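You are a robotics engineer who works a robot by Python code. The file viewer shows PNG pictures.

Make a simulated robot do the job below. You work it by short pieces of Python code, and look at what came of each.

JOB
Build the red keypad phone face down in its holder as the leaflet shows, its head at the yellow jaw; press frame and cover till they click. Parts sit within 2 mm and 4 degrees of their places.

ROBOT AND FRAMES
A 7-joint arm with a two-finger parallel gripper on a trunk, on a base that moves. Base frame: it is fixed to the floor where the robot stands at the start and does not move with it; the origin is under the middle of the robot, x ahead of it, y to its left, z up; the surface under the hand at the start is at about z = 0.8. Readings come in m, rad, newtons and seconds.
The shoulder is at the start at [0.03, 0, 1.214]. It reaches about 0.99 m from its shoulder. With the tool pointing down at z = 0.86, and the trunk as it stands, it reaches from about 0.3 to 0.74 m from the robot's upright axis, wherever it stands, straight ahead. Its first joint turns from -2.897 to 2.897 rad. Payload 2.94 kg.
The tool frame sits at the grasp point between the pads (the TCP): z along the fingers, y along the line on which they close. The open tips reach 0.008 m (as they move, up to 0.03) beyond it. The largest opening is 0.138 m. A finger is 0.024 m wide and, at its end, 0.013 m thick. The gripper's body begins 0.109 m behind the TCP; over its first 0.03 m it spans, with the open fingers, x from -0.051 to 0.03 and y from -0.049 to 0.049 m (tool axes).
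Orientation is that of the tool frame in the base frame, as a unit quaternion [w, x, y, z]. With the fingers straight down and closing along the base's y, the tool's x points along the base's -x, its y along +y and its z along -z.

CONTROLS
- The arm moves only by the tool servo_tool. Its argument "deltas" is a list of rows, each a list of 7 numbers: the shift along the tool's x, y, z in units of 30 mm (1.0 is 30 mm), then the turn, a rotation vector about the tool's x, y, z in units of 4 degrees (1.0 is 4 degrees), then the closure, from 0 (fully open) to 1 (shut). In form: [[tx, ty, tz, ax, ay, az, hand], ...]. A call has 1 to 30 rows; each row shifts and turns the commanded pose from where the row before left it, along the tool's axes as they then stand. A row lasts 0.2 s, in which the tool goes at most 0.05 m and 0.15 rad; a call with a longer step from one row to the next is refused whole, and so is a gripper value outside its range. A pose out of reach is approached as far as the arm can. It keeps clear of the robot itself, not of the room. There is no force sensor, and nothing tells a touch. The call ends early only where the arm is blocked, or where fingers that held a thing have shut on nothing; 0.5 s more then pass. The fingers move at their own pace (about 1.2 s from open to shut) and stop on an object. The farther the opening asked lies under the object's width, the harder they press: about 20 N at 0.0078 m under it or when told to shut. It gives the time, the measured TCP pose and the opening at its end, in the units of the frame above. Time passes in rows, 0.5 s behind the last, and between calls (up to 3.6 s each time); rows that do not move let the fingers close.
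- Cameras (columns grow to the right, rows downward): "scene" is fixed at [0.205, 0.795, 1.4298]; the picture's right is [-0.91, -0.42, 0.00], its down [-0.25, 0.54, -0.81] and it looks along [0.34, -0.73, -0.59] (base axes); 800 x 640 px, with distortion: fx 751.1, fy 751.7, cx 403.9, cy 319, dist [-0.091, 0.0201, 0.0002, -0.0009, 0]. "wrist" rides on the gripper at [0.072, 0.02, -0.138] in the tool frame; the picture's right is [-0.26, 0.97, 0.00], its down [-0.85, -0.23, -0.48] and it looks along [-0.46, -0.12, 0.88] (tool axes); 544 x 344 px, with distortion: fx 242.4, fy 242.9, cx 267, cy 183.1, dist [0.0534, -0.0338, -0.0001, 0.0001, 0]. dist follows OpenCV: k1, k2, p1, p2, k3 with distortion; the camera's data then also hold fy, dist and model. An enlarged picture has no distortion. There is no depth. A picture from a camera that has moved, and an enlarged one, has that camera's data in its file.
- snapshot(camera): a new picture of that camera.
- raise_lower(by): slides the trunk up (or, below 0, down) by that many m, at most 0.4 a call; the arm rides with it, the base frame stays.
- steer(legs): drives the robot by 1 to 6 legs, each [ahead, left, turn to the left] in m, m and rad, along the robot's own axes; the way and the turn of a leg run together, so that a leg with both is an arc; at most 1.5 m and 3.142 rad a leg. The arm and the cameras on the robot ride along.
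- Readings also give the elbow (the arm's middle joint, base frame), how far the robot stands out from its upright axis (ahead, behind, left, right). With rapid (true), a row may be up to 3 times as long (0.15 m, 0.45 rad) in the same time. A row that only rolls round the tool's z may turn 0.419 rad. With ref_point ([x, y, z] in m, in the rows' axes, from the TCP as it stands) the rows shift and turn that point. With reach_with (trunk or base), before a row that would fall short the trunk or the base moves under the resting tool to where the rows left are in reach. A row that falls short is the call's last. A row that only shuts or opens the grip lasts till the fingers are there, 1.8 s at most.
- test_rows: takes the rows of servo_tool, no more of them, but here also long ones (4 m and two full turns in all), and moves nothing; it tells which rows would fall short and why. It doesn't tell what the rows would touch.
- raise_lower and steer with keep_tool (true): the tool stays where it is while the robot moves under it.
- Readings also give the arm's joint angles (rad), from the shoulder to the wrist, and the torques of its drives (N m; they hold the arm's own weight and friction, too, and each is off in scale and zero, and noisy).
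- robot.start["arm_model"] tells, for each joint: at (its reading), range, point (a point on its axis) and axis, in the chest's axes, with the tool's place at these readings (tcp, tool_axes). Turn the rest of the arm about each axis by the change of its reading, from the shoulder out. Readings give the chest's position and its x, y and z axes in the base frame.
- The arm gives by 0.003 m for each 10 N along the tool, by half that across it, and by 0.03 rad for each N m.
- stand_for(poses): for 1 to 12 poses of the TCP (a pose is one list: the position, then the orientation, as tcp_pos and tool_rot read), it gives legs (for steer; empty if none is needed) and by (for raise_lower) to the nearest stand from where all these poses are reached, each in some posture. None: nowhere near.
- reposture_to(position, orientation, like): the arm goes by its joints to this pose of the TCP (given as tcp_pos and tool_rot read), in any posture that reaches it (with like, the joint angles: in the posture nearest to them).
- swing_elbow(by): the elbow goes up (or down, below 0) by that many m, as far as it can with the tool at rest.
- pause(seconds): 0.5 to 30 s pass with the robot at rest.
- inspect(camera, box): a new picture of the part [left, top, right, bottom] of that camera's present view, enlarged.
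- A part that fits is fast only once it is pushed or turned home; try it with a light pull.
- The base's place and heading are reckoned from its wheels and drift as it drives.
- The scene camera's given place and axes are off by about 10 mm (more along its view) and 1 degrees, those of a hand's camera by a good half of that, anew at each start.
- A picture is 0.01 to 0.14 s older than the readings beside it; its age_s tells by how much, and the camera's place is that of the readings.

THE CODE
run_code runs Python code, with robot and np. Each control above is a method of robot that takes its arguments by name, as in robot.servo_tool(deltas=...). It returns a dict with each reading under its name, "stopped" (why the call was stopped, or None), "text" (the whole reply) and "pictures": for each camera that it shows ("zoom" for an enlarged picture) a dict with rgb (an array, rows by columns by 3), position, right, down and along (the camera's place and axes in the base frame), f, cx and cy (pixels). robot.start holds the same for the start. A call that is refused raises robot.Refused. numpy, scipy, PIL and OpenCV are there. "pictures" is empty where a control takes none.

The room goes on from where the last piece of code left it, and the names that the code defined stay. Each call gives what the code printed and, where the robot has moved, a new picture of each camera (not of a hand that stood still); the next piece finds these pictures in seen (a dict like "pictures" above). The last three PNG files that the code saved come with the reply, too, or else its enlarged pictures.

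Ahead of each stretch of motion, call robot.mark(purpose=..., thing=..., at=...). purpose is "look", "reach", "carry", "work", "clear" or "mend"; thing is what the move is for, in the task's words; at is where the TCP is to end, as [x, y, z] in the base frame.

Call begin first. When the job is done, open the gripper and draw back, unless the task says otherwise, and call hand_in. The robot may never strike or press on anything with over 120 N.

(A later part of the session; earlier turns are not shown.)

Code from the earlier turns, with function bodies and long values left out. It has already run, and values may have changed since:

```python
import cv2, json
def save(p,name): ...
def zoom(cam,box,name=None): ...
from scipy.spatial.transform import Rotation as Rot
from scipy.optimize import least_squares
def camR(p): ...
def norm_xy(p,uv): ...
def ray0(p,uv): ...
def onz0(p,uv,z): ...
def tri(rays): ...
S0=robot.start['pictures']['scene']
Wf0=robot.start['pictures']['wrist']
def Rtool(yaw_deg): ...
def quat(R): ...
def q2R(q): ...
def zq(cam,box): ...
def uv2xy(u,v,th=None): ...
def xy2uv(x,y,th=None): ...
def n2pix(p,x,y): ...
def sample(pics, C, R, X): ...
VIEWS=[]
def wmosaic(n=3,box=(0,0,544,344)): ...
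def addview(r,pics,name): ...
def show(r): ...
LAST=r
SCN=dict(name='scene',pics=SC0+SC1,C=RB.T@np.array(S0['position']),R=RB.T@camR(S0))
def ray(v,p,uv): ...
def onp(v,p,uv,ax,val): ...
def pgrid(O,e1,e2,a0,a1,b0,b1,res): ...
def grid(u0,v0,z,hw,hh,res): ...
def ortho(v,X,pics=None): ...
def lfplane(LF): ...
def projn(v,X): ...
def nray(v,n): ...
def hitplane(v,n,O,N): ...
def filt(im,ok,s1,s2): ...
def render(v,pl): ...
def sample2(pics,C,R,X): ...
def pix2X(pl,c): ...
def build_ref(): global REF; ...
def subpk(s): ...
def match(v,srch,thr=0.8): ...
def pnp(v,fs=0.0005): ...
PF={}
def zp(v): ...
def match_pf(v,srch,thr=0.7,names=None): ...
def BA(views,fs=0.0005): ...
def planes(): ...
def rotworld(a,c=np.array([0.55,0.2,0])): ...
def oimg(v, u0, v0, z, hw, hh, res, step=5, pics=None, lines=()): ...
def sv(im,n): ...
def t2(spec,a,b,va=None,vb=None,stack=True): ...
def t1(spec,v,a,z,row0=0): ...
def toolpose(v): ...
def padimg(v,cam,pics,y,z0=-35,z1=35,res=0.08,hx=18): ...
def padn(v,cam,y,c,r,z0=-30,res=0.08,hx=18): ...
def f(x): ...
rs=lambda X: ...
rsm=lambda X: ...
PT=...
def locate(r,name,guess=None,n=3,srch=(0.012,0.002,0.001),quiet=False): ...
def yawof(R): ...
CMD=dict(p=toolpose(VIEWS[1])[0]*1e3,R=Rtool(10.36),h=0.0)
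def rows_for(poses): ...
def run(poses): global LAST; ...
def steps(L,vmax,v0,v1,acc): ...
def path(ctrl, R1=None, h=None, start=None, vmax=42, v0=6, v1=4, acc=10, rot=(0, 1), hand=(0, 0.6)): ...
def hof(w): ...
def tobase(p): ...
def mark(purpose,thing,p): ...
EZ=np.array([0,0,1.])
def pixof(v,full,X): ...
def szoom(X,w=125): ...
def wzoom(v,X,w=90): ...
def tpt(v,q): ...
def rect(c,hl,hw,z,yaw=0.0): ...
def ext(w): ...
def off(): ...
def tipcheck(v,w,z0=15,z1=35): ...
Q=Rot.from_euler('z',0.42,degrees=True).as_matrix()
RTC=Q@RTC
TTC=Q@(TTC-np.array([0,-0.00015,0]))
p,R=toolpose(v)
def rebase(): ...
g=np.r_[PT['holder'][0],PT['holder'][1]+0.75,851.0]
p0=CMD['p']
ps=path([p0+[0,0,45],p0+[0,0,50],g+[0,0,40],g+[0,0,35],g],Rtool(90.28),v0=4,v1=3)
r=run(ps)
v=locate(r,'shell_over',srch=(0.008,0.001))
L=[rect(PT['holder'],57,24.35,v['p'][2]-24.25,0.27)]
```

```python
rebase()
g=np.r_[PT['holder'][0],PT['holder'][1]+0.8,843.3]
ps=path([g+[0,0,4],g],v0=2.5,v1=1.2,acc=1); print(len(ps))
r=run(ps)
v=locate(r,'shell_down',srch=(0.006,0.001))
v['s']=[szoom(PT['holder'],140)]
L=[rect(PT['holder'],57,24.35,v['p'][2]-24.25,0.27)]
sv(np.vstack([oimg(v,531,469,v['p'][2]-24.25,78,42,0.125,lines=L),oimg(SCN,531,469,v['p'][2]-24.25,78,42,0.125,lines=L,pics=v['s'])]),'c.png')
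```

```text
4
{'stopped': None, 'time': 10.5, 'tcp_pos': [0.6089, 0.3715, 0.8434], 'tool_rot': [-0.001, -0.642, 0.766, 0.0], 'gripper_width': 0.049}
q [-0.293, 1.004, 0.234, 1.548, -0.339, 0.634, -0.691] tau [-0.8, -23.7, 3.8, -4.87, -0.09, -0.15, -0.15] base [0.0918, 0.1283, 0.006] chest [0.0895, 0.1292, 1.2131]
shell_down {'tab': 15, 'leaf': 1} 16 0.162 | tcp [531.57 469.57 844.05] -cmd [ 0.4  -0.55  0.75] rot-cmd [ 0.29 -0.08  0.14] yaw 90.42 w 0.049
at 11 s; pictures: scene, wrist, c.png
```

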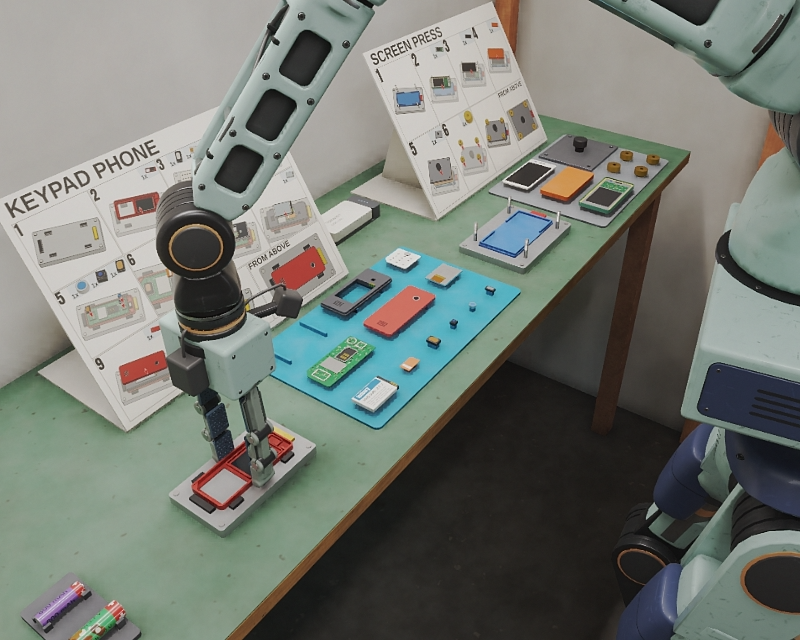

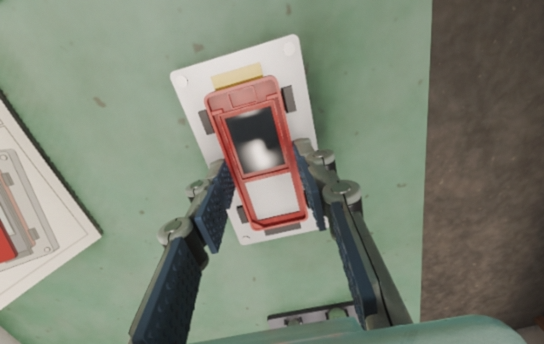

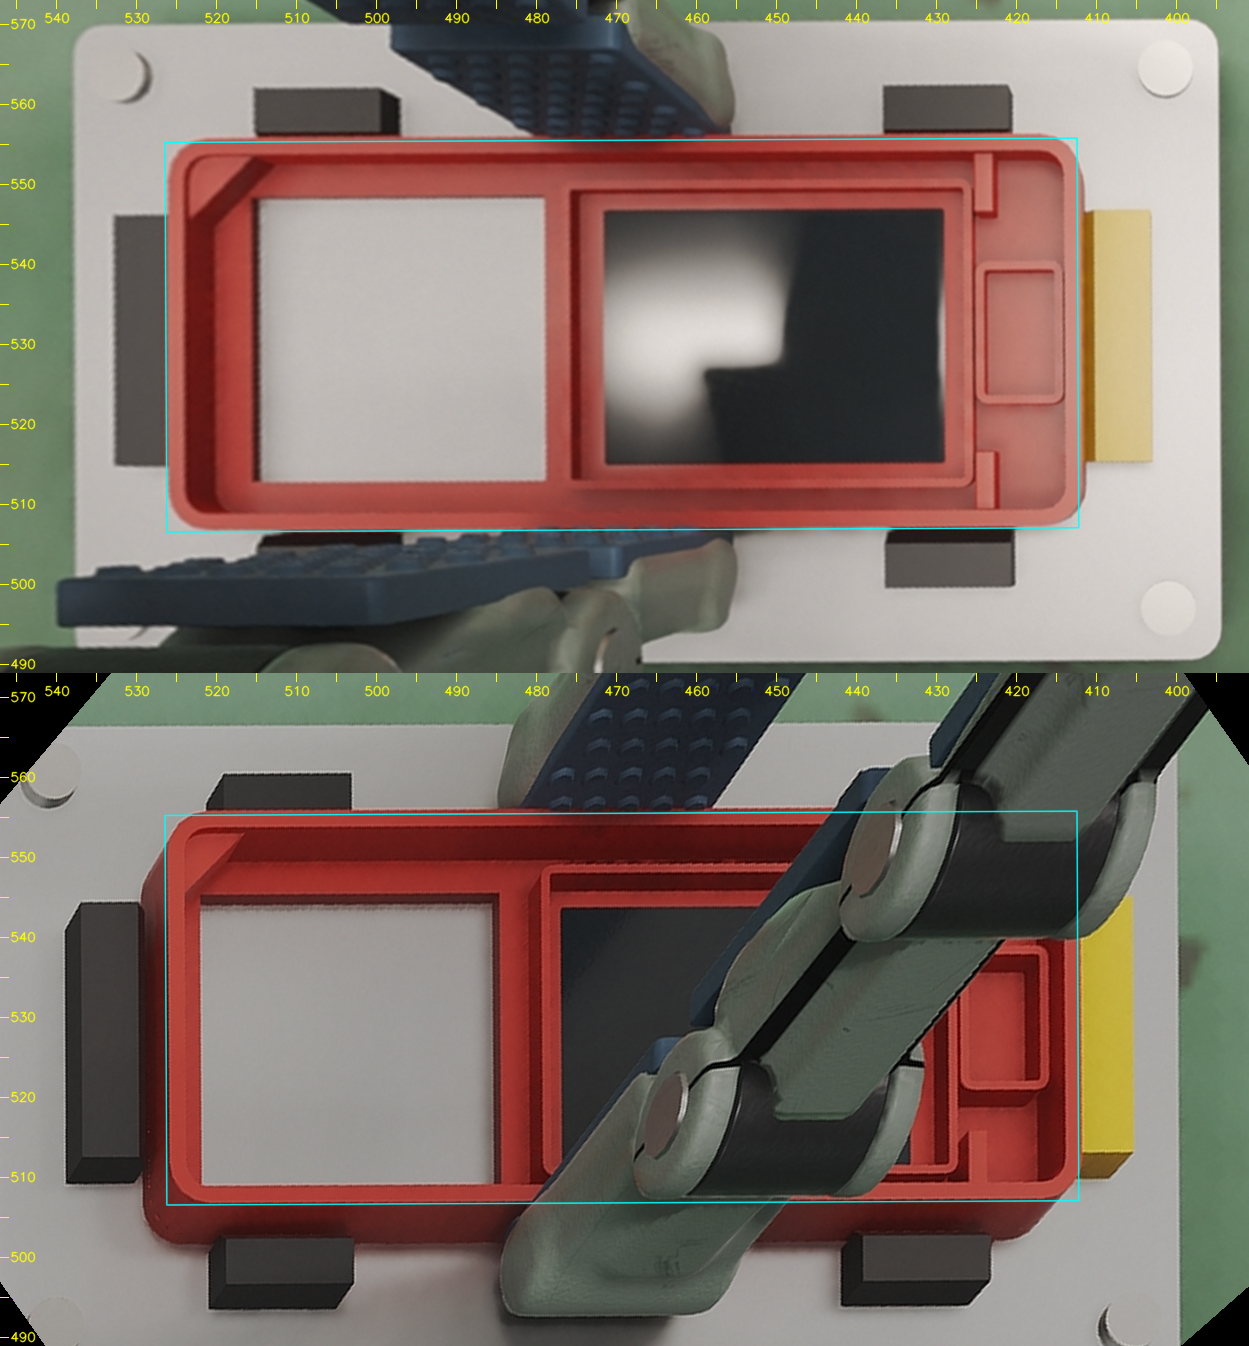

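```python
AM=robot.start['arm_model']
def fk(q):
    R=np.eye(3);t=np.zeros(3)
    for i in range(7):
        Q=Rot.from_rotvec(np.array(AM['axis'][i])/np.linalg.norm(AM['axis'][i])*(q[i]-AM['at'][i])).as_matrix(); c=np.array(AM['point'][i])
        t=t+R@(c-Q@c); R=R@Q
    return R@np.array(AM['tcp'])+t, R@np.array(AM['tool_axes']).T
def report(vs):
    Q=Rot.from_euler('z',10.47,degrees=True).as_matrix(); Q2=Rot.from_euler('z',10.72,degrees=True).as_matrix()
    for v in vs:
        p,R=toolpose(v); r=v['r']
        print('%-12s'%v['name'],'read',((Q@r['tcp_pos']-p)*1e3).round(2),'cam',((Q@v['Cb']-v['C'])*1e3).round(2),'fk',((Q2@fk(r['joint angles'])[0]+Q@[0.0896,0.1293,1.2131]-p)*1e3).round(2),'err',(p*1e3-v['cmd']['p']).round(2) if 'cmd' in v else '')
report(VIEWS[1:])
print(LAST['text'])
```

```text
after_steer  read [0.31 6.29 0.17] cam [-2.03  4.55 -0.83] fk [-0.76  7.02 -1.58] err 
over_shell   read [ 0.03  6.22 -1.13] cam [ 0.38  5.71 -1.23] fk [-1.05  7.04 -2.19] err [-0.35  0.64  0.23]
grip_shell   read [ 0.29  7.62 -1.06] cam [ 0.11  5.   -0.13] fk [-1.11  7.03 -2.13] err [-1.9   1.36  0.6 ]
shell_over   read [ 0.61  7.29 -0.71] cam [ 0.19  6.01 -0.85] fk [-0.66  6.65 -1.63] err [ 0.92  0.09 -1.29]
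shell_down   read [-0.32  6.4  -0.65] cam [ 1.1   5.88 -0.49] fk [-0.62  6.53 -1.68] err [ 0.4  -0.55  0.75]
time: 10.5
tcp_pos: [0.6089, 0.3715, 0.8434]
tool_rot: [-0.001, -0.642, 0.766, 0.0]
gripper_width: 0.049
joint angles: [-0.293, 1.004, 0.234, 1.548, -0.339, 0.634, -0.691]
joint torques: [-0.8, -23.7, 3.8, -4.87, -0.09, -0.15, -0.15]
elbow: [0.4245, 0.2296, 1.3791]
joints allow a turn about the tool's z of: [4.712, -2.793]
trunk travel left (down, up): [-0.434, 0.02]
robot x, y, heading: [0.0918, 0.1283, 0.006]
stands out: [0.575, 0.283, 0.294, 0.283]
chest position: [0.0895, 0.1292, 1.2131]
chest axes: [[1.0, 0.0043, 0.0001], [-0.0043, 1.0, 0.0], [-0.0001, 0.0, 1.0]]
at 11 s; pictures: none, as the robot has not moved
```

```python
rebase()
mark('clear','red front shell',CMD['p'])
r=run([(CMD['p'],CMD['R'],hof(58))])
v=locate(r,'shell_open',srch=(0.004,0.001))
report(VIEWS[-2:])
v['s']=[szoom(PT['holder'],140)]
L=[rect(PT['holder'],57,24.35,819.05,0.27)]
sv(np.vstack([oimg(v,531,469,819.05,78,42,0.125,lines=L),oimg(SCN,531,469,819.05,78,42,0.125,lines=L,pics=v['s'])]),'c.png')
```

```text
{'stopped': None, 'time': 11.1, 'tcp_pos': [0.6089, 0.3715, 0.8431], 'tool_rot': [-0.001, -0.642, 0.766, 0.0], 'gripper_width': 0.0581}
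q [-0.293, 1.004, 0.234, 1.548, -0.339, 0.632, -0.691] tau [-0.56, -24.16, 4.15, -4.54, -0.08, 0.0, -0.21] base [0.0918, 0.1283, 0.006] chest [0.0896, 0.1293, 1.2131]
shell_open {'tab': 16, 'leaf': 1} 17 0.192 | tcp [531.68 469.52 843.81] -cmd [ 0.11 -0.05 -0.24] rot-cmd [ 0.3  -0.09  0.16] yaw 90.44 w 0.0581
shell_down   read [-0.32  6.4  -0.65] cam [ 1.1   5.88 -0.49] fk [-0.62  6.53 -1.68] err [ 0.4  -0.55  0.75]
shell_open   read [-0.43  6.44 -0.71] cam [ 1.1   5.97 -0.53] fk [-0.38  6.99 -1.44] err [ 0.11 -0.05 -0.24]
at 11 s; pictures: scene, wrist, c.png
```

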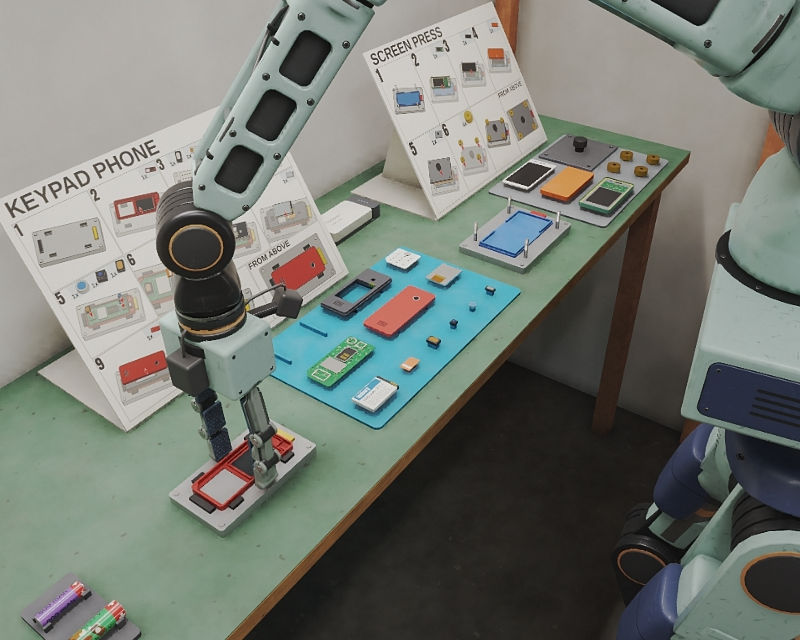

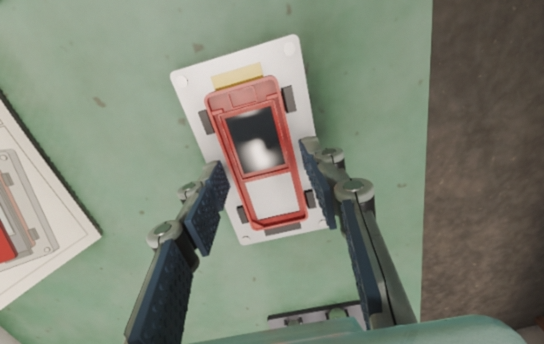

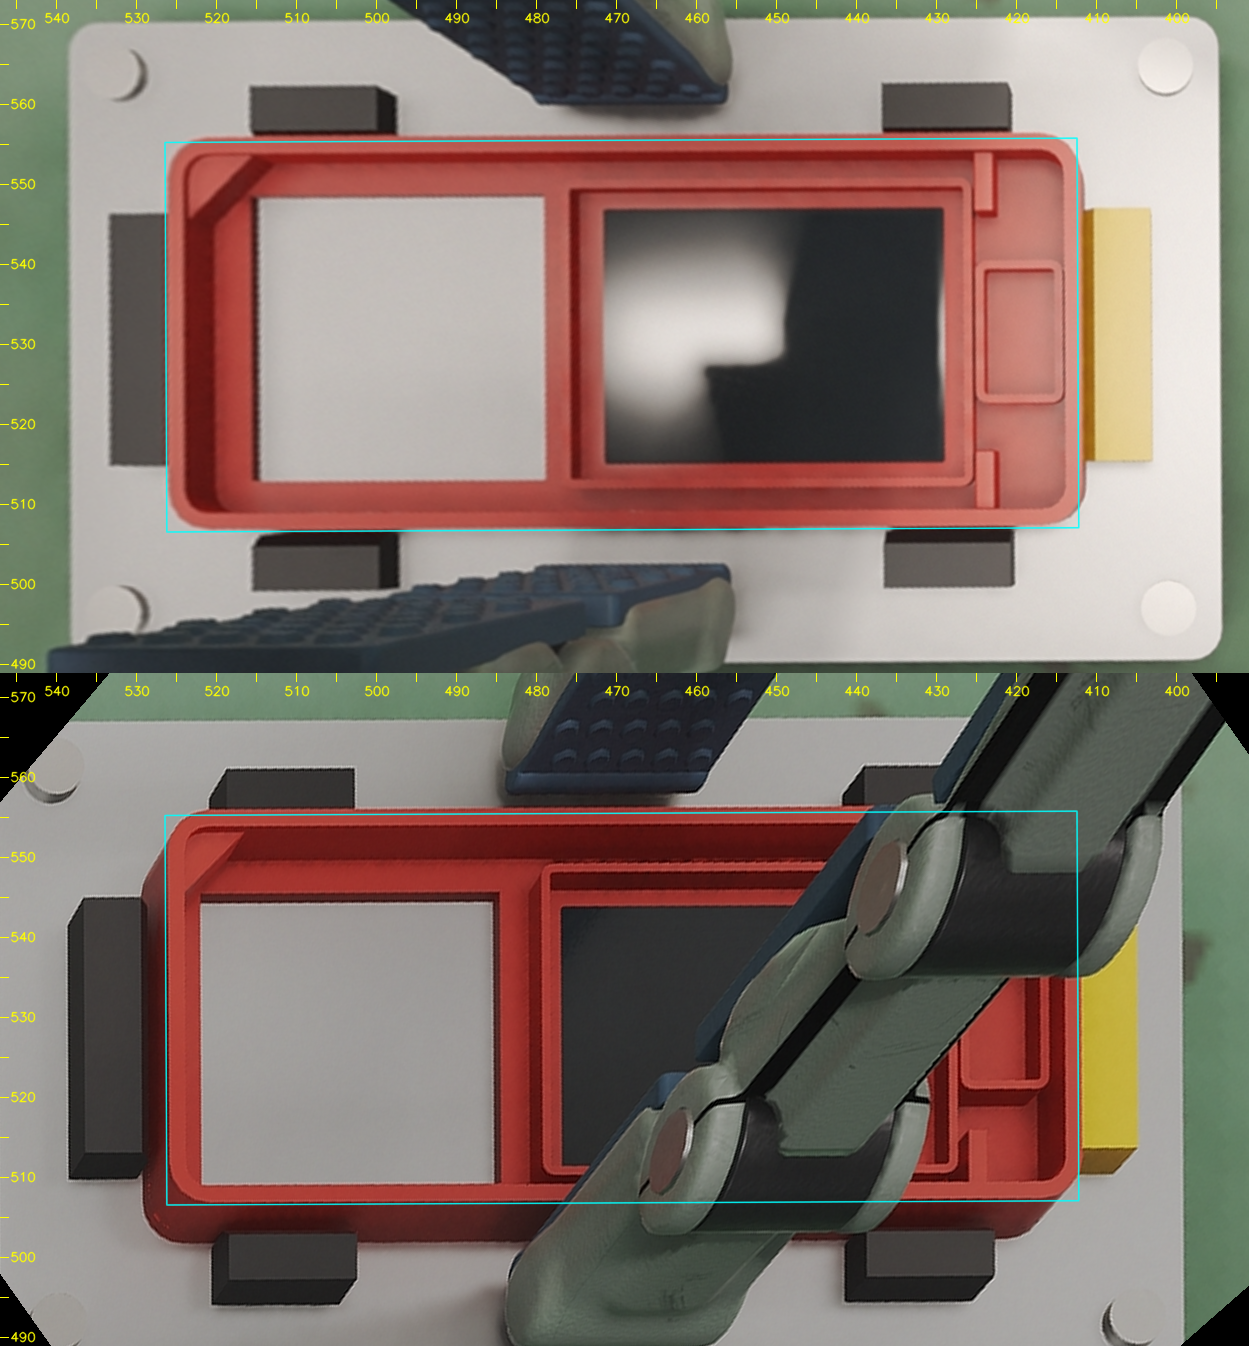

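```python
rebase()
def sweep(g,R1=None,h=None,up=55,down=55,hand=(0.2,0.7),rot=(0.12,0.85),v0=5,v1=3,lead=0,tail=0):
    p0=CMD['p']; g=np.array(g,float)
    return path([p0+EZ*up*0.7,p0+EZ*up,p0+EZ*up,g+EZ*down,g+EZ*down,g+EZ*down*0.7,g],R1,h,v0=v0,v1=v1,hand=hand,rot=rot,acc=8,vmax=44)
gp=np.array([PT['ear'][0],PT['ear'][1]+7.6,PT['ear'][2]-1.8+ext(15)])
ps=sweep(gp+[0,0,0.5],Rtool(90.1),hof(25)); print(len(ps)); print(np.array([p[0] for p in ps]).round(1)[[0,1,2,3,-5,-4,-3,-2,-1]])
mark('reach','earpiece',gp)
r=run(ps)
v=locate(r,'at_ear',srch=(0.008,0.001)); print('want',gp)
report(VIEWS[-1:])
def both(v,c,z,hw,hh,res,L=(),w=90,name='c.png',horiz=True):
    X=np.r_[c[:2],z]; s=[szoom(X,max(100,hw*2.2))]; wz=[wzoom(v,X,w)]; v['s']=s; v['pics']=v['pics']+wz
    ims=[oimg(v,c[0],c[1],z,hw,hh,res,lines=L),oimg(SCN,c[0],c[1],z,hw,hh,res,lines=L,pics=s)]
    sv(np.hstack(ims) if horiz else np.vstack(ims),name)
tipcheck(v,25)
both(v,PT['ear'],PT['ear'][2],24,24,0.06,[rect(PT['ear'],3.9,7.5,PT['ear'][2],0.12)])
```

```text
18
[[531.7 469.5 848.5]
 [531.6 469.2 860.6]
 [530.8 460.9 877.6]
 [528.4 435.7 886.7]
 [490.1  44.  885. ]
 [487.9  22.1 873.6]
 [487.5  17.6 856.8]
 [487.5  17.5 846.6]
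 [487.5  17.5 843.8]]
{'stopped': None, 'time': 15.1, 'tcp_pos': [0.4845, -0.065, 0.8429], 'tool_rot': [-0.001, -0.642, 0.766, -0.001], 'gripper_width': 0.0264}
q [0.67, 0.81, 0.209, 2.061, -0.508, 0.319, -1.429] tau [-1.2, -19.57, 3.44, -3.07, -0.06, -0.14, -0.13] base [0.0918, 0.1283, 0.006] chest [0.0896, 0.1292, 1.2131]
at_ear {'tab': 5, 'leaf': 5} 10 0.35 | tcp [488.35  18.23 843.85] -cmd [0.88 0.76 0.08] rot-cmd [-0.01 -0.33  0.28] yaw 90.38 w 0.0264
want [487.4663  17.4732 843.2689]
at_ear       read [-0.1   5.9  -0.95] cam [ 1.08  3.98 -0.96] fk [-0.52  7.83 -1.84] err [0.88 0.76 0.08]
at 15 s; pictures: scene, wrist, a.png, b.png, c.png
```

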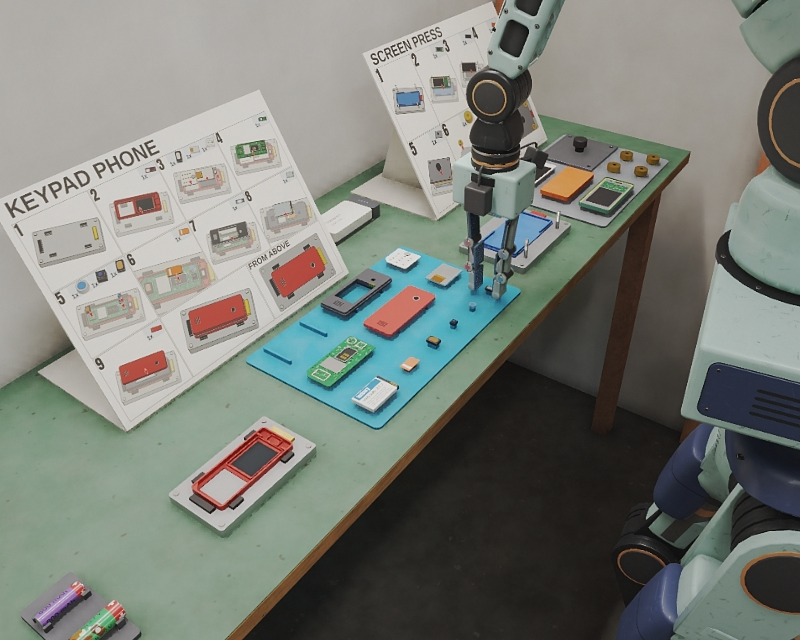

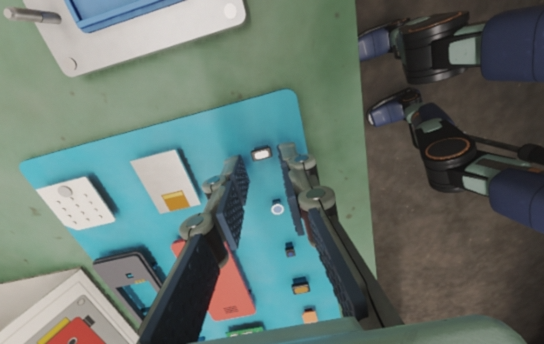

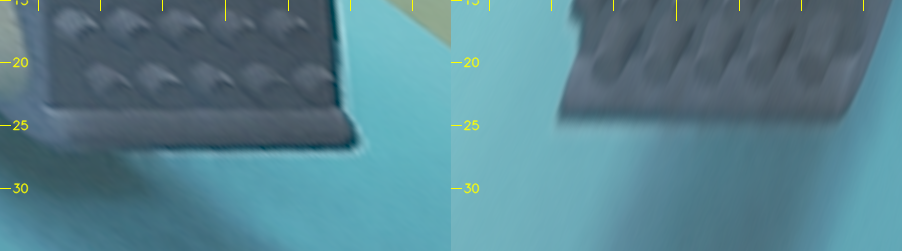

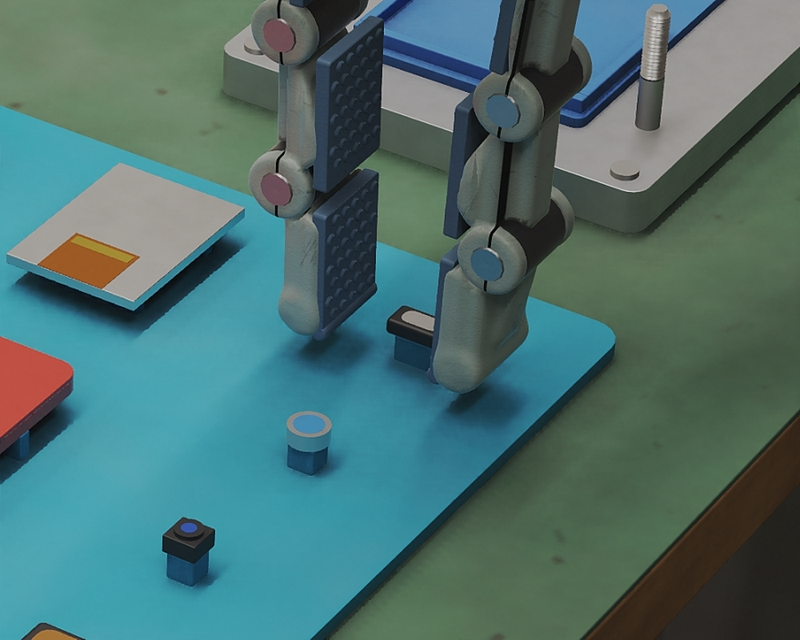

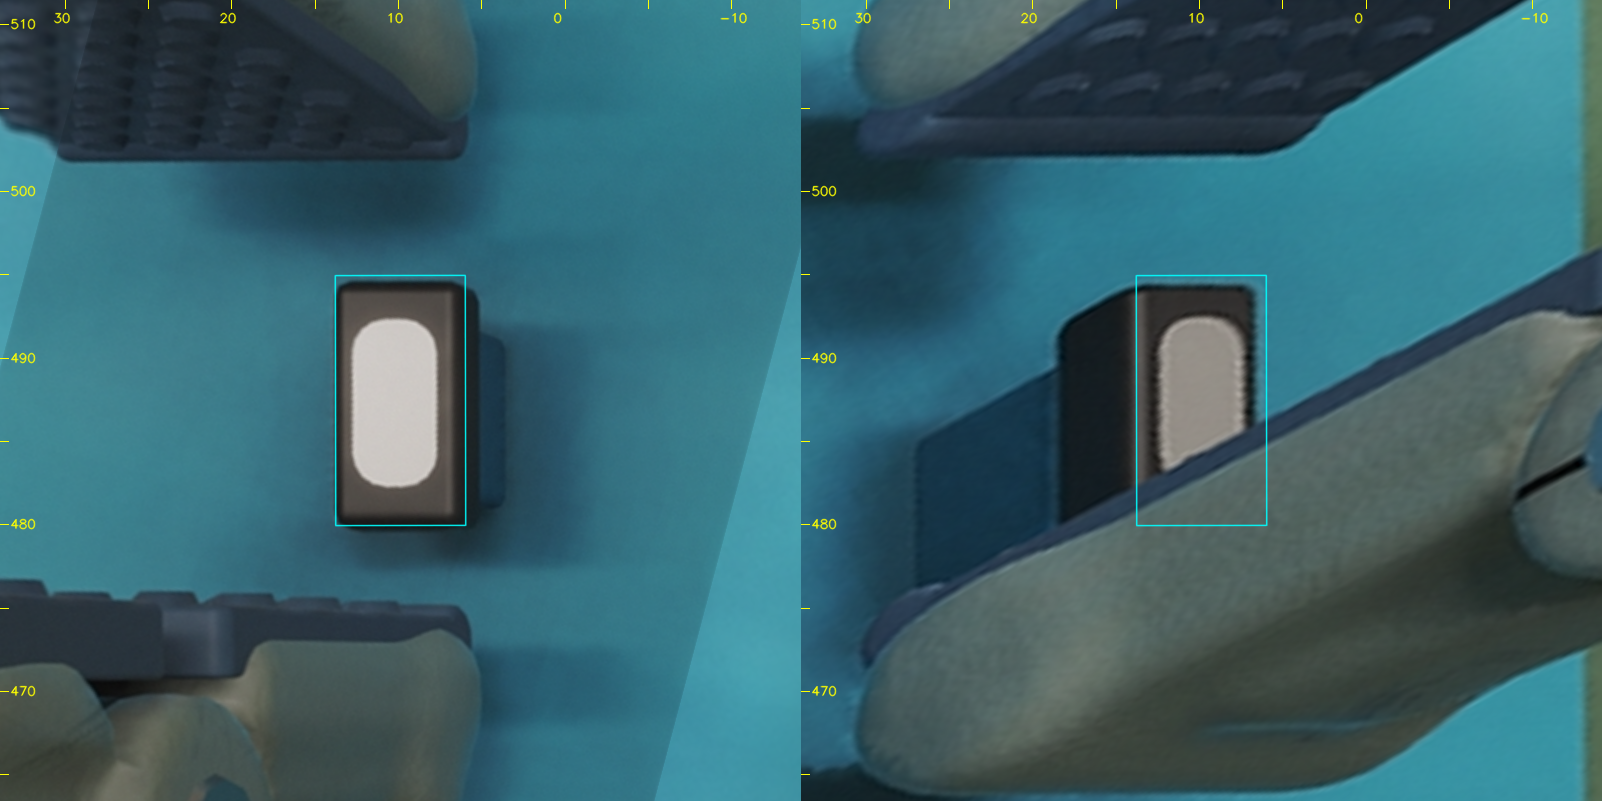

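```python
def sideimg(v,cam,pics,x,yc,z0=-15,z1=35,res=0.08,hy=12):
    p,R=toolpose(v)
    X=pgrid(p+R@np.array([x,yc,0])*1e-3,R[:,1],R[:,2],-hy*1e-3,hy*1e-3,z0*1e-3,z1*1e-3,res*1e-3)
    im=sample2(pics,cam['C'],cam['R'],X)[0]; im=np.ascontiguousarray((255*(im/255)**0.7).astype(np.uint8))
    for y in range(int(np.ceil((yc-hy)/5)*5),int(yc+hy),5): c=int(round((y-yc+hy)/res)); cv2.line(im,(c,0),(c,10),(255,255,0),1); cv2.putText(im,'%d'%y,(c-10,22),0,0.4,(255,255,0),1,cv2.LINE_AA)
    for z in range(int(np.ceil(z0/5)*5),int(z1),5): r=int(round((z-z0)/res)); cv2.line(im,(0,r),(10,r),(255,255,0),1); cv2.putText(im,'%d'%z,(12,r+4),0,0.4,(255,255,0),1,cv2.LINE_AA)
    return im
VN={v['name']:v for v in VIEWS}
rows=[]
for s in(-1,1):
    ims=[]
    for n in ['after_steer','over_shell','shell_open','grip_shell','at_ear']:
        v=VN[n]; w=v['r']['gripper_width']*1e3; dz=-20 if w>100 else 0
        ims.append(sideimg(v,v,zp(v)+v.get('tips',[]),12,s*(w/2+8),-15+dz,35+dz))
    rows.append(np.hstack(ims))
sv(np.vstack(rows),'a.png')
v=VIEWS[-1]
s2=[szoom(tpt(v,[0,0,-60]),150)]
sv(sideimg(v,SCN,v['stips']+s2,-12,0,-115,35,0.15,45),'b.png')
sv(sideimg(v,SCN,v['stips'],-12,0,-15,35,0.06,35),'c.png')
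```

```text
at 15 s; pictures: a.png, b.png, c.png
```

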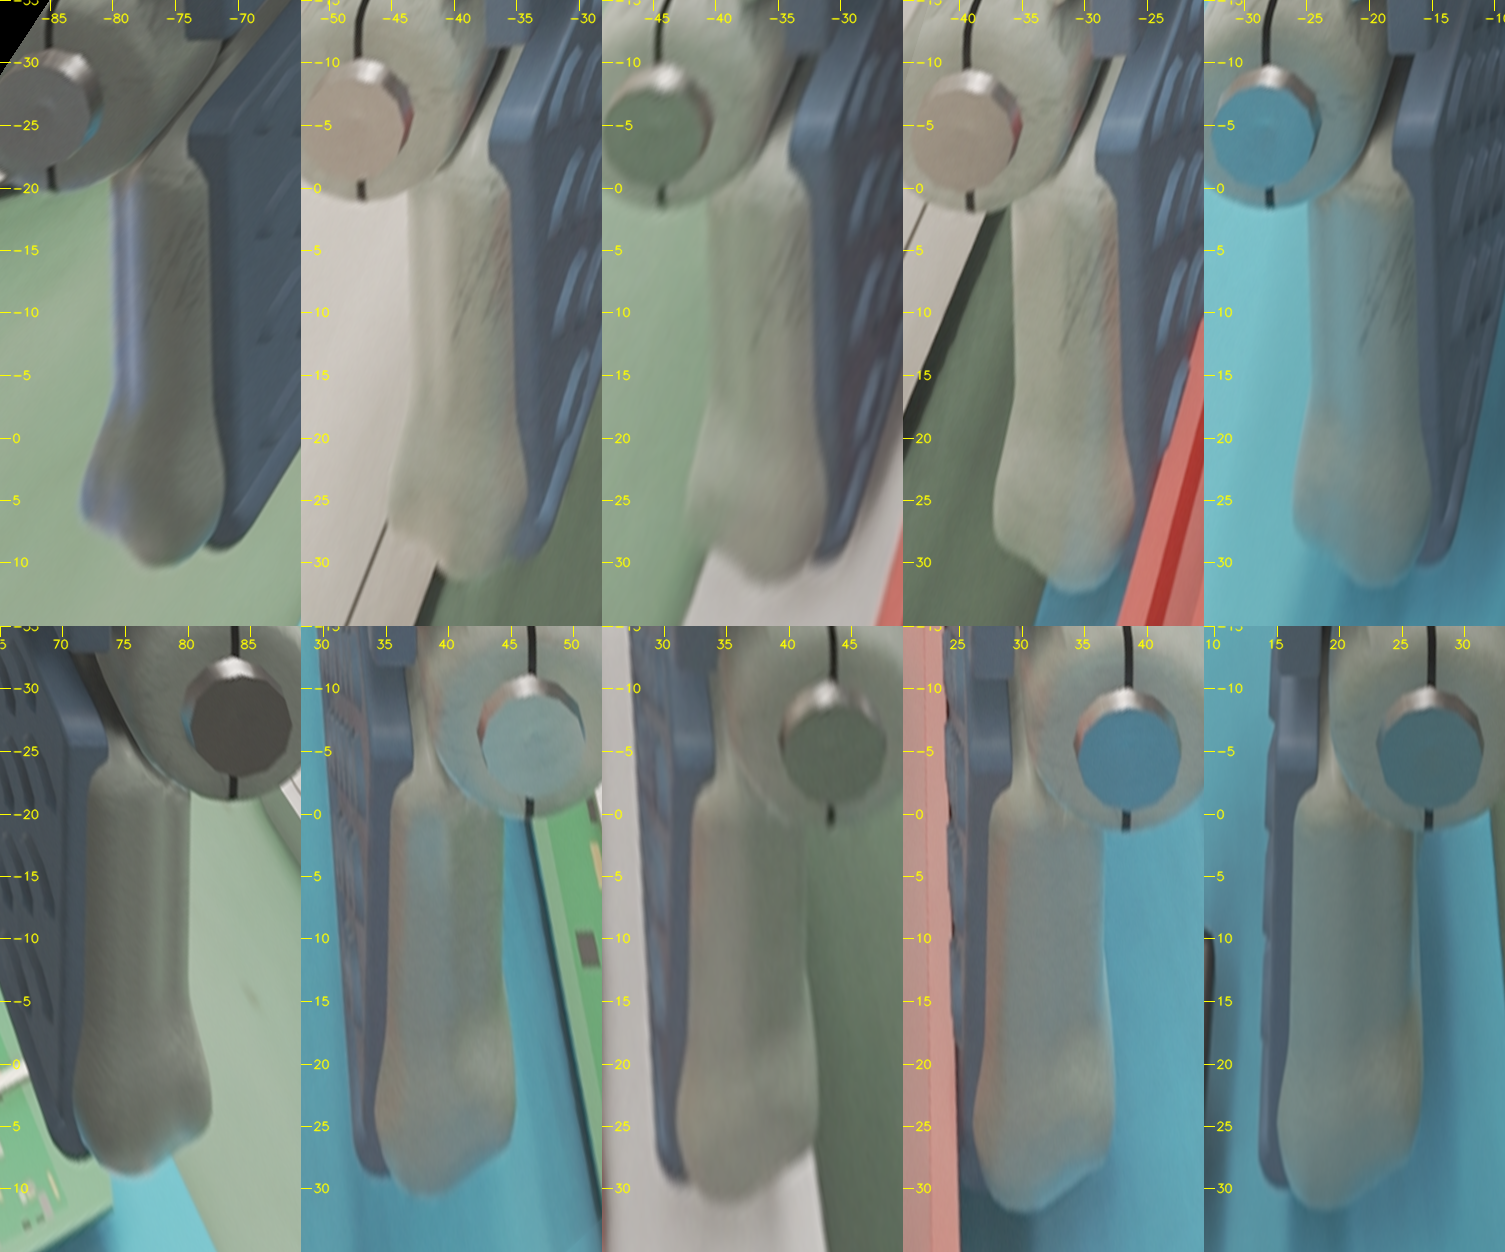

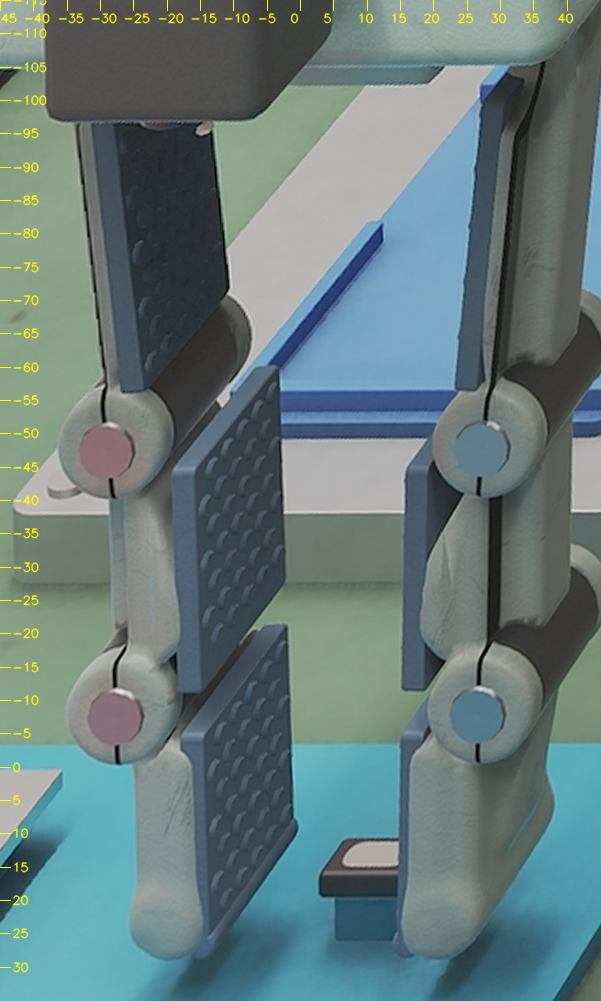

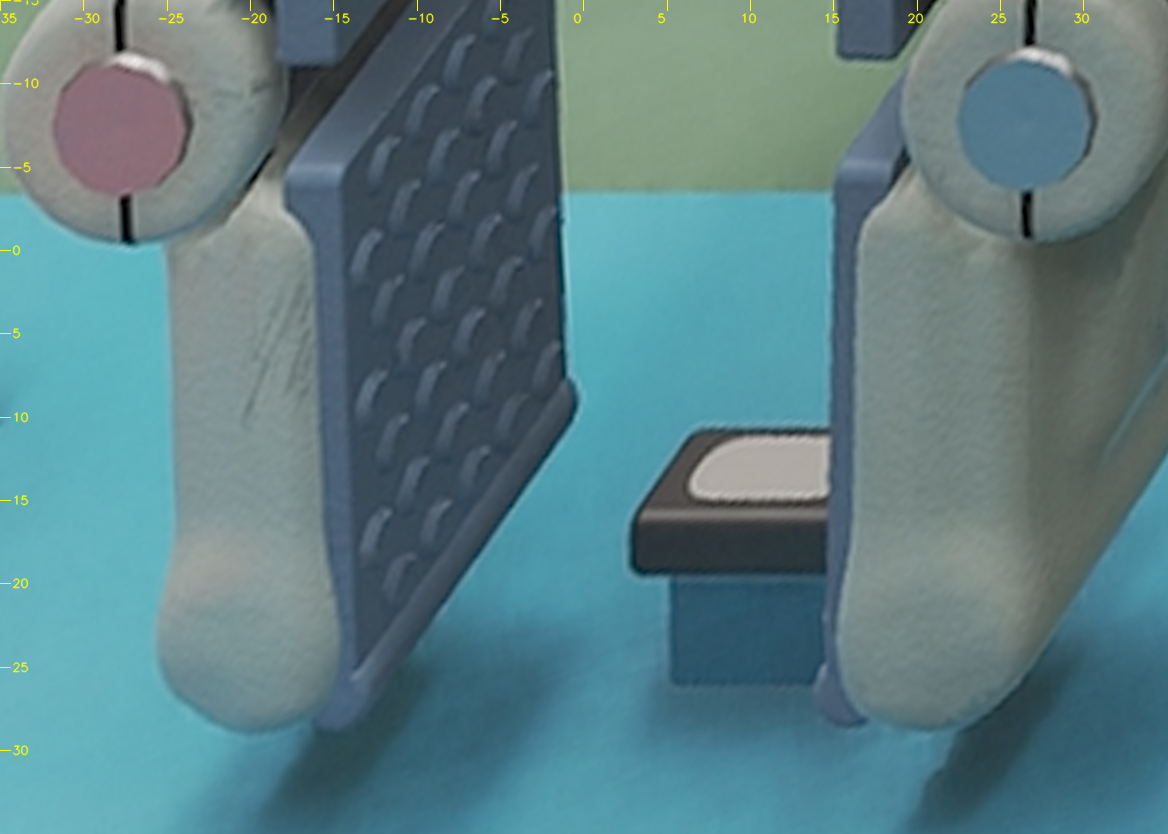

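```python
def ext(w): return 29.0-66+np.sqrt(66**2-(w/2-19.5)**2)
def pnp(v,fs=0.0005):
    X=[REF[k]['X'][v['obs'][k][0]] for k in REF]; n=[v['obs'][k][1] for k in REF]
    pf={k:x for k,x in v.get('pf',{}).items() if k in PF}
    if pf: X.append(np.array([PF[k]['X'] for k in pf])); n.append(np.array(list(pf.values())))
    X=np.vstack(X);n=np.vstack(n)
    C0,R0=v['C'].copy(),v['R'].copy()
    def f(x): return (projn(dict(C=C0+x[:3],R=R0@Rot.from_rotvec(x[3:]).as_matrix()),X)-n).ravel()
    x=np.zeros(6)
    for s in (0.02,0.004,0.001,fs): x=least_squares(f,x,loss='cauchy',f_scale=s,x_scale=0.001).x
    v['C']=C0+x[:3]; v['R']=R0@Rot.from_rotvec(x[3:]).as_matrix()
    e=np.linalg.norm(f(x).reshape(-1,2),axis=1); v['res']=(X,f(x).reshape(-1,2))
    return dict(n={**{k:len(v['obs'][k][0]) for k in REF},'pf':len(pf)},inl=int((e<0.002).sum()),med_mrad=round(1e3*float(np.median(e)),3),d_mm=(x[:3]*1e3).round(2))
def addpf(nm,X,h): X=np.array(X,float)*1e-3; PF[nm]=dict(X=X,n=projn(SCN,X)[0],h=h*1e-3)
addpf('fgrille',rsm([641.3,171.0,820.9]),8.5); addpf('fhole',rsm([637.56,95.08,820.95]),4.5); addpf('simS',rsm([487,221.3,814.7]),5.0)
PF.pop('simS')
for v in VIEWS: 
    match(v,0.0012,0.72); match_pf(v,0.0012,0.75)
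old={v['name']:toolpose(v)[0]*1e3 for v in VIEWS}; oldPF={k:PF[k]['X'].copy() for k in PF}
BA(VIEWS,0.0003); build_ref()
for v in VIEWS:
    print(v['name'],(toolpose(v)[0]*1e3-old[v['name']]).round(2),np.degrees(Rot.from_matrix(toolpose(v)[1]@Rtool(90).T).as_rotvec()).round(2))
print({k:((PF[k]['X']-oldPF[k])*1e3).round(2) for k in PF})
for v in VIEWS:
    match(v,0.001,0.72); match_pf(v,0.001,0.75); pnp(v,0.0003); v['p']=toolpose(v)[0]*1e3
report(VIEWS[1:]); print(v['p'])
both(v,PT['ear'],PT['ear'][2],24,24,0.06,[rect(PT['ear'],3.9,7.3,PT['ear'][2],0.12)])
HS=[szoom(PT['holder'],130)]
sv(oimg(SCN,531,469,819.05,66,32,0.08,pics=HS,lines=[rect(PT['holder']+[0.4,-0.5,0],57,24.35,819.05,0.35)]),'a.png')
```

```text
scene tilt [ 0.0003 -0.0004] LF 0.6922136146339284 [60.0518 -0.0127]
[('start', 'tab', 24, 0.23), ('start', 'leaf', 60, 0.21), ('start', 'pf', 8, 0.19), ('after_steer', 'tab', 8, 0.13), ('after_steer', 'leaf', 68, 0.16), ('after_steer', 'pf', 12, 0.1), ('over_shell', 'tab', 13, 0.17), ('over_shell', 'leaf', 28, 0.44), ('over_shell', 'pf', 6, 0.09), ('grip_shell', 'tab', 8, 0.2), ('grip_shell', 'leaf', 21, 0.41), ('grip_shell', 'pf', 4, 0.16), ('shell_over', 'tab', 16, 0.25), ('shell_over', 'leaf', 1, 0.38), ('shell_down', 'tab', 15, 0.17), ('shell_down', 'leaf', 1, 0.21), ('shell_open', 'tab', 16, 0.16), ('shell_open', 'leaf', 1, 0.21), ('at_ear', 'tab', 5, 0.26), ('at_ear', 'leaf', 5, 0.18), ('at_ear', 'pf', 3, 0.14)]
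start [ 0.03  0.32 -0.16] [  0.1   -0.54 -79.43]
after_steer [ 0.13  0.23 -0.1 ] [  0.06  -0.54 -79.23]
over_shell [0.28 0.2  0.06] [ 0.2  -0.18  0.44]
grip_shell [0.32 0.2  0.01] [ 0.23 -0.17  0.39]
shell_over [0.31 0.17 0.03] [ 0.27 -0.12  0.4 ]
shell_down [ 0.29  0.23 -0.03] [ 0.25 -0.13  0.39]
shell_open [0.29 0.19 0.02] [ 0.27 -0.12  0.4 ]
at_ear [0.32 0.07 0.07] [ 0.1  -0.27  0.41]
{'clens': array([0.22, 0.25, 0.02]), 'cgrille': array([ 0.26,  0.18, -0.01]), 'dflex': array([0.21, 0.26, 0.01]), 'dflex2': array([0.21, 0.26, 0.  ]), 'b2': array([ 0.27,  0.17, -0.02]), 'b3': array([ 0.27,  0.18, -0.02]), 'pads': array([0.27, 0.18, 0.01]), 'vib': array([0.21, 0.27, 0.  ]), 'pcb1': array([0.25, 0.2 , 0.02]), 'pcb2': array([0.28, 0.17, 0.  ]), 'pcb3': array([0.25, 0.2 , 0.01]), 'fgrille': array([0.22, 0.23, 0.07]), 'fhole': array([ 0.32,  0.11, -0.06])}
after_steer  read [0.18 6.06 0.26] cam [-2.08  4.31 -0.69] fk [-0.89  6.79 -1.49] err 
over_shell   read [-0.26  6.03 -1.19] cam [ 0.12  5.48 -1.3 ] fk [-1.33  6.85 -2.25] err [-0.07  0.84  0.29]
grip_shell   read [-0.03  7.43 -1.07] cam [-0.21  4.8  -0.14] fk [-1.43  6.83 -2.14] err [-1.58  1.56  0.6 ]
shell_over   read [ 0.3   7.13 -0.71] cam [-0.04  5.82 -0.85] fk [-0.97  6.49 -1.63] err [ 1.23  0.25 -1.29]
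shell_down   read [-0.61  6.16 -0.61] cam [ 0.98  5.54 -0.48] fk [-0.9   6.29 -1.64] err [ 0.69 -0.32  0.71]
shell_open   read [-0.71  6.25 -0.73] cam [ 0.94  5.7  -0.57] fk [-0.66  6.8  -1.46] err [ 0.39  0.15 -0.22]
at_ear       read [-0.42  5.82 -1.02] cam [ 0.6   4.19 -0.91] fk [-0.84  7.75 -1.91] err [1.2  0.83 0.15]
[488.6655  18.3011 843.9201]
at 15 s; pictures: c.png, a.png
```

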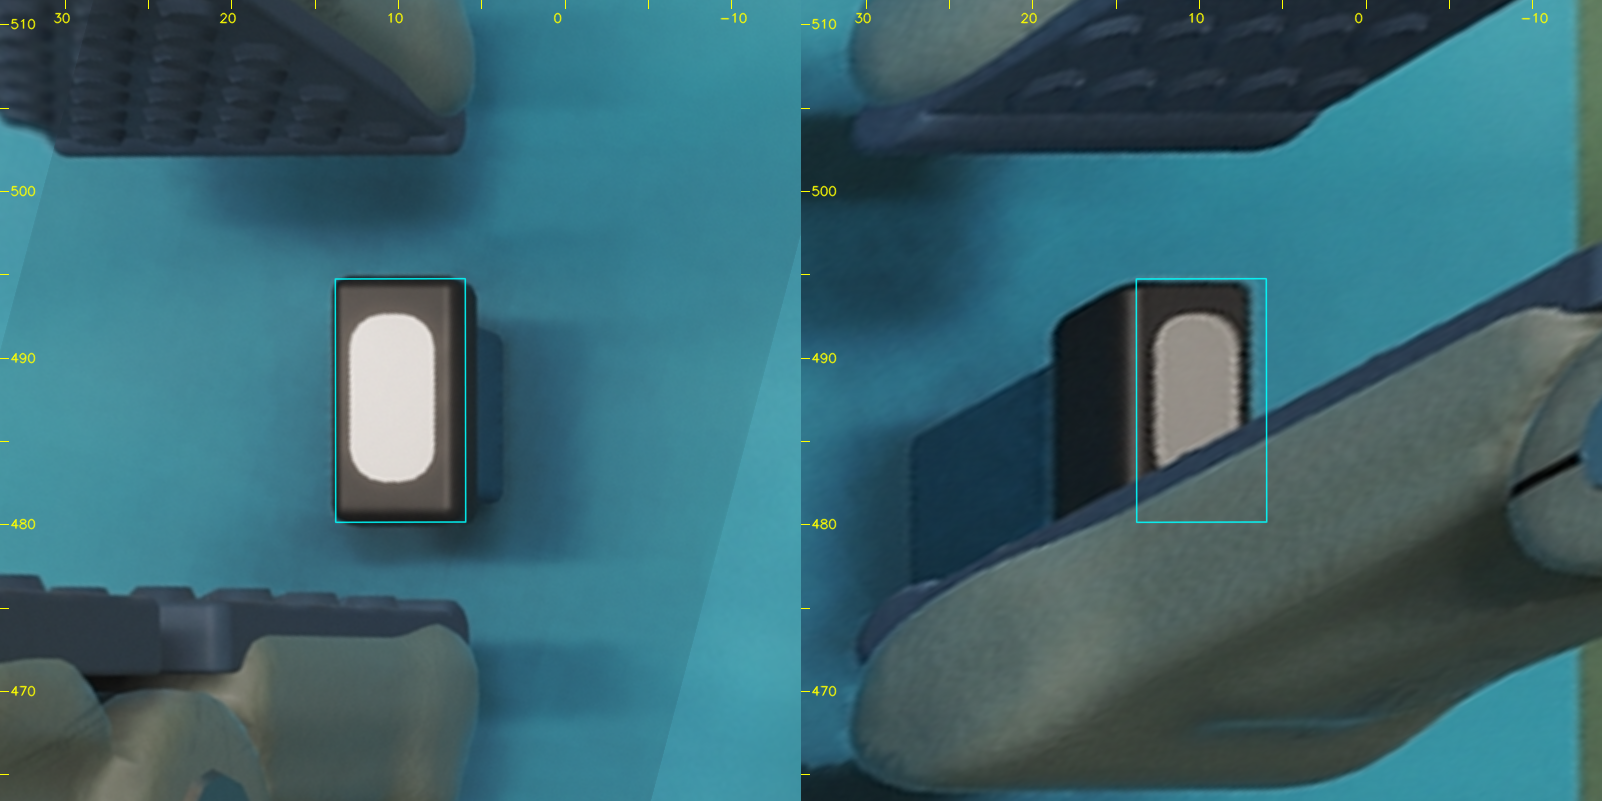

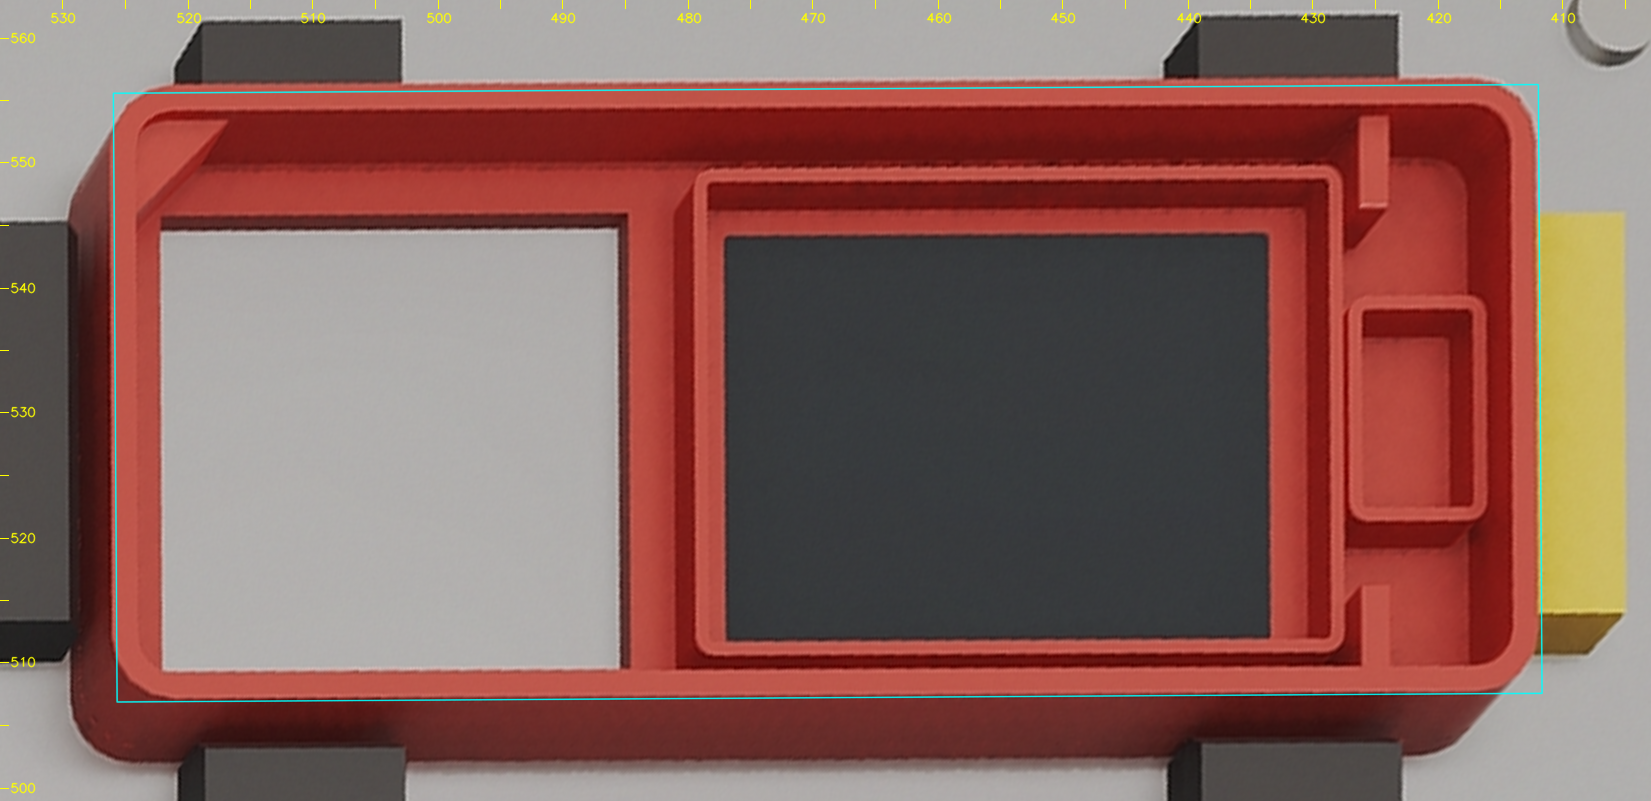

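```python
for k in PT: PT[k]=PT[k]+[0.25,0.21,0]
PT['ear'][:2]=[487.62,10.25]
def locate(r,name,n=3,srch=(0.006,0.001)):
    v=addview(r,wmosaic(n),name); v['Cb']=v['C'].copy();v['Rb']=v['R'].copy()
    pv=[w for w in VIEWS[:-1] if 'obs' in w][-1]
    Q2=Rot.from_euler('z',10.72,degrees=True).as_matrix()
    (p1,R1),(p0,R0)=fk(r['joint angles']),fk(pv['r']['joint angles']); pp,Rp=toolpose(pv)
    R=Q2@R1@R0.T@Q2.T@Rp; p=pp+Q2@(p1-p0); v['R']=R@RTC; v['C']=p+R@TTC
    for s in (0.0025,0.001): match(v,s,0.72); match_pf(v,min(s,0.002),0.75); info=pnp(v,0.0003)
    dfk=(toolpose(v)[0]-p)*1e3
    p,R=toolpose(v); v['p']=p*1e3; v['cmd']=dict(p=CMD['p'].copy(),R=CMD['R'].copy(),h=CMD['h'])
    v['rot']=np.degrees(Rot.from_matrix(R@CMD['R'].T).as_rotvec())
    global CUM
    CUM=CUM+v['p']-CMD['p']; v['cum']=CUM.copy()
    print(name,info['n'],info['inl'],info['med_mrad'],'vs fk',dfk.round(2),'\n  tcp',v['p'].round(2),'-cmd',(v['p']-CMD['p']).round(2),'cum',CUM.round(2),'rot-cmd',v['rot'].round(2),'yaw',round(yawof(R),2),'w',r['gripper_width'])
    rebase(); return v
CUM=np.array([0.02,0.14,0.06])+[0.11,-0.05,-0.24]+[0.91,0.64,0.13]
rebase()
gp=np.array([PT['ear'][0],PT['ear'][1]+7.5,PT['ear'][2]-2.3+ext(14.8)])
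r=run(path([gp],h=hof(20),v0=2,v1=1.5,acc=1,hand=(0,1)))
v=locate(r,'at_ear2'); print('want',gp)
both(v,PT['ear'],PT['ear'][2],24,24,0.06,[rect(PT['ear'],3.8,7.4,PT['ear'][2],0.12)])
sv(sideimg(v,SCN,v['s'],-12,0,5,35,0.06,35),'b.png')
```

```text
{'stopped': None, 'time': 15.7, 'tcp_pos': [0.4833, -0.0651, 0.8414], 'tool_rot': [-0.001, -0.642, 0.766, -0.001], 'gripper_width': 0.0193}
q [0.668, 0.813, 0.202, 2.065, -0.511, 0.309, -1.426] tau [-1.21, -19.31, 3.28, -3.33, -0.13, -0.14, -0.15] base [0.0918, 0.1283, 0.006] chest [0.0896, 0.1293, 1.2131]
at_ear2 {'tab': 5, 'leaf': 5, 'pf': 3} 13 0.173 vs fk [ 0.06  0.95 -0.64] 
  tcp [487.01  18.01 841.19] -cmd [-0.61  0.26  0.37] cum [0.43 0.99 0.32] rot-cmd [ 0.11 -0.31  0.29] yaw 90.39 w 0.0193
want [487.62    17.75   840.8196]
at 16 s; pictures: scene, wrist, c.png, b.png
```

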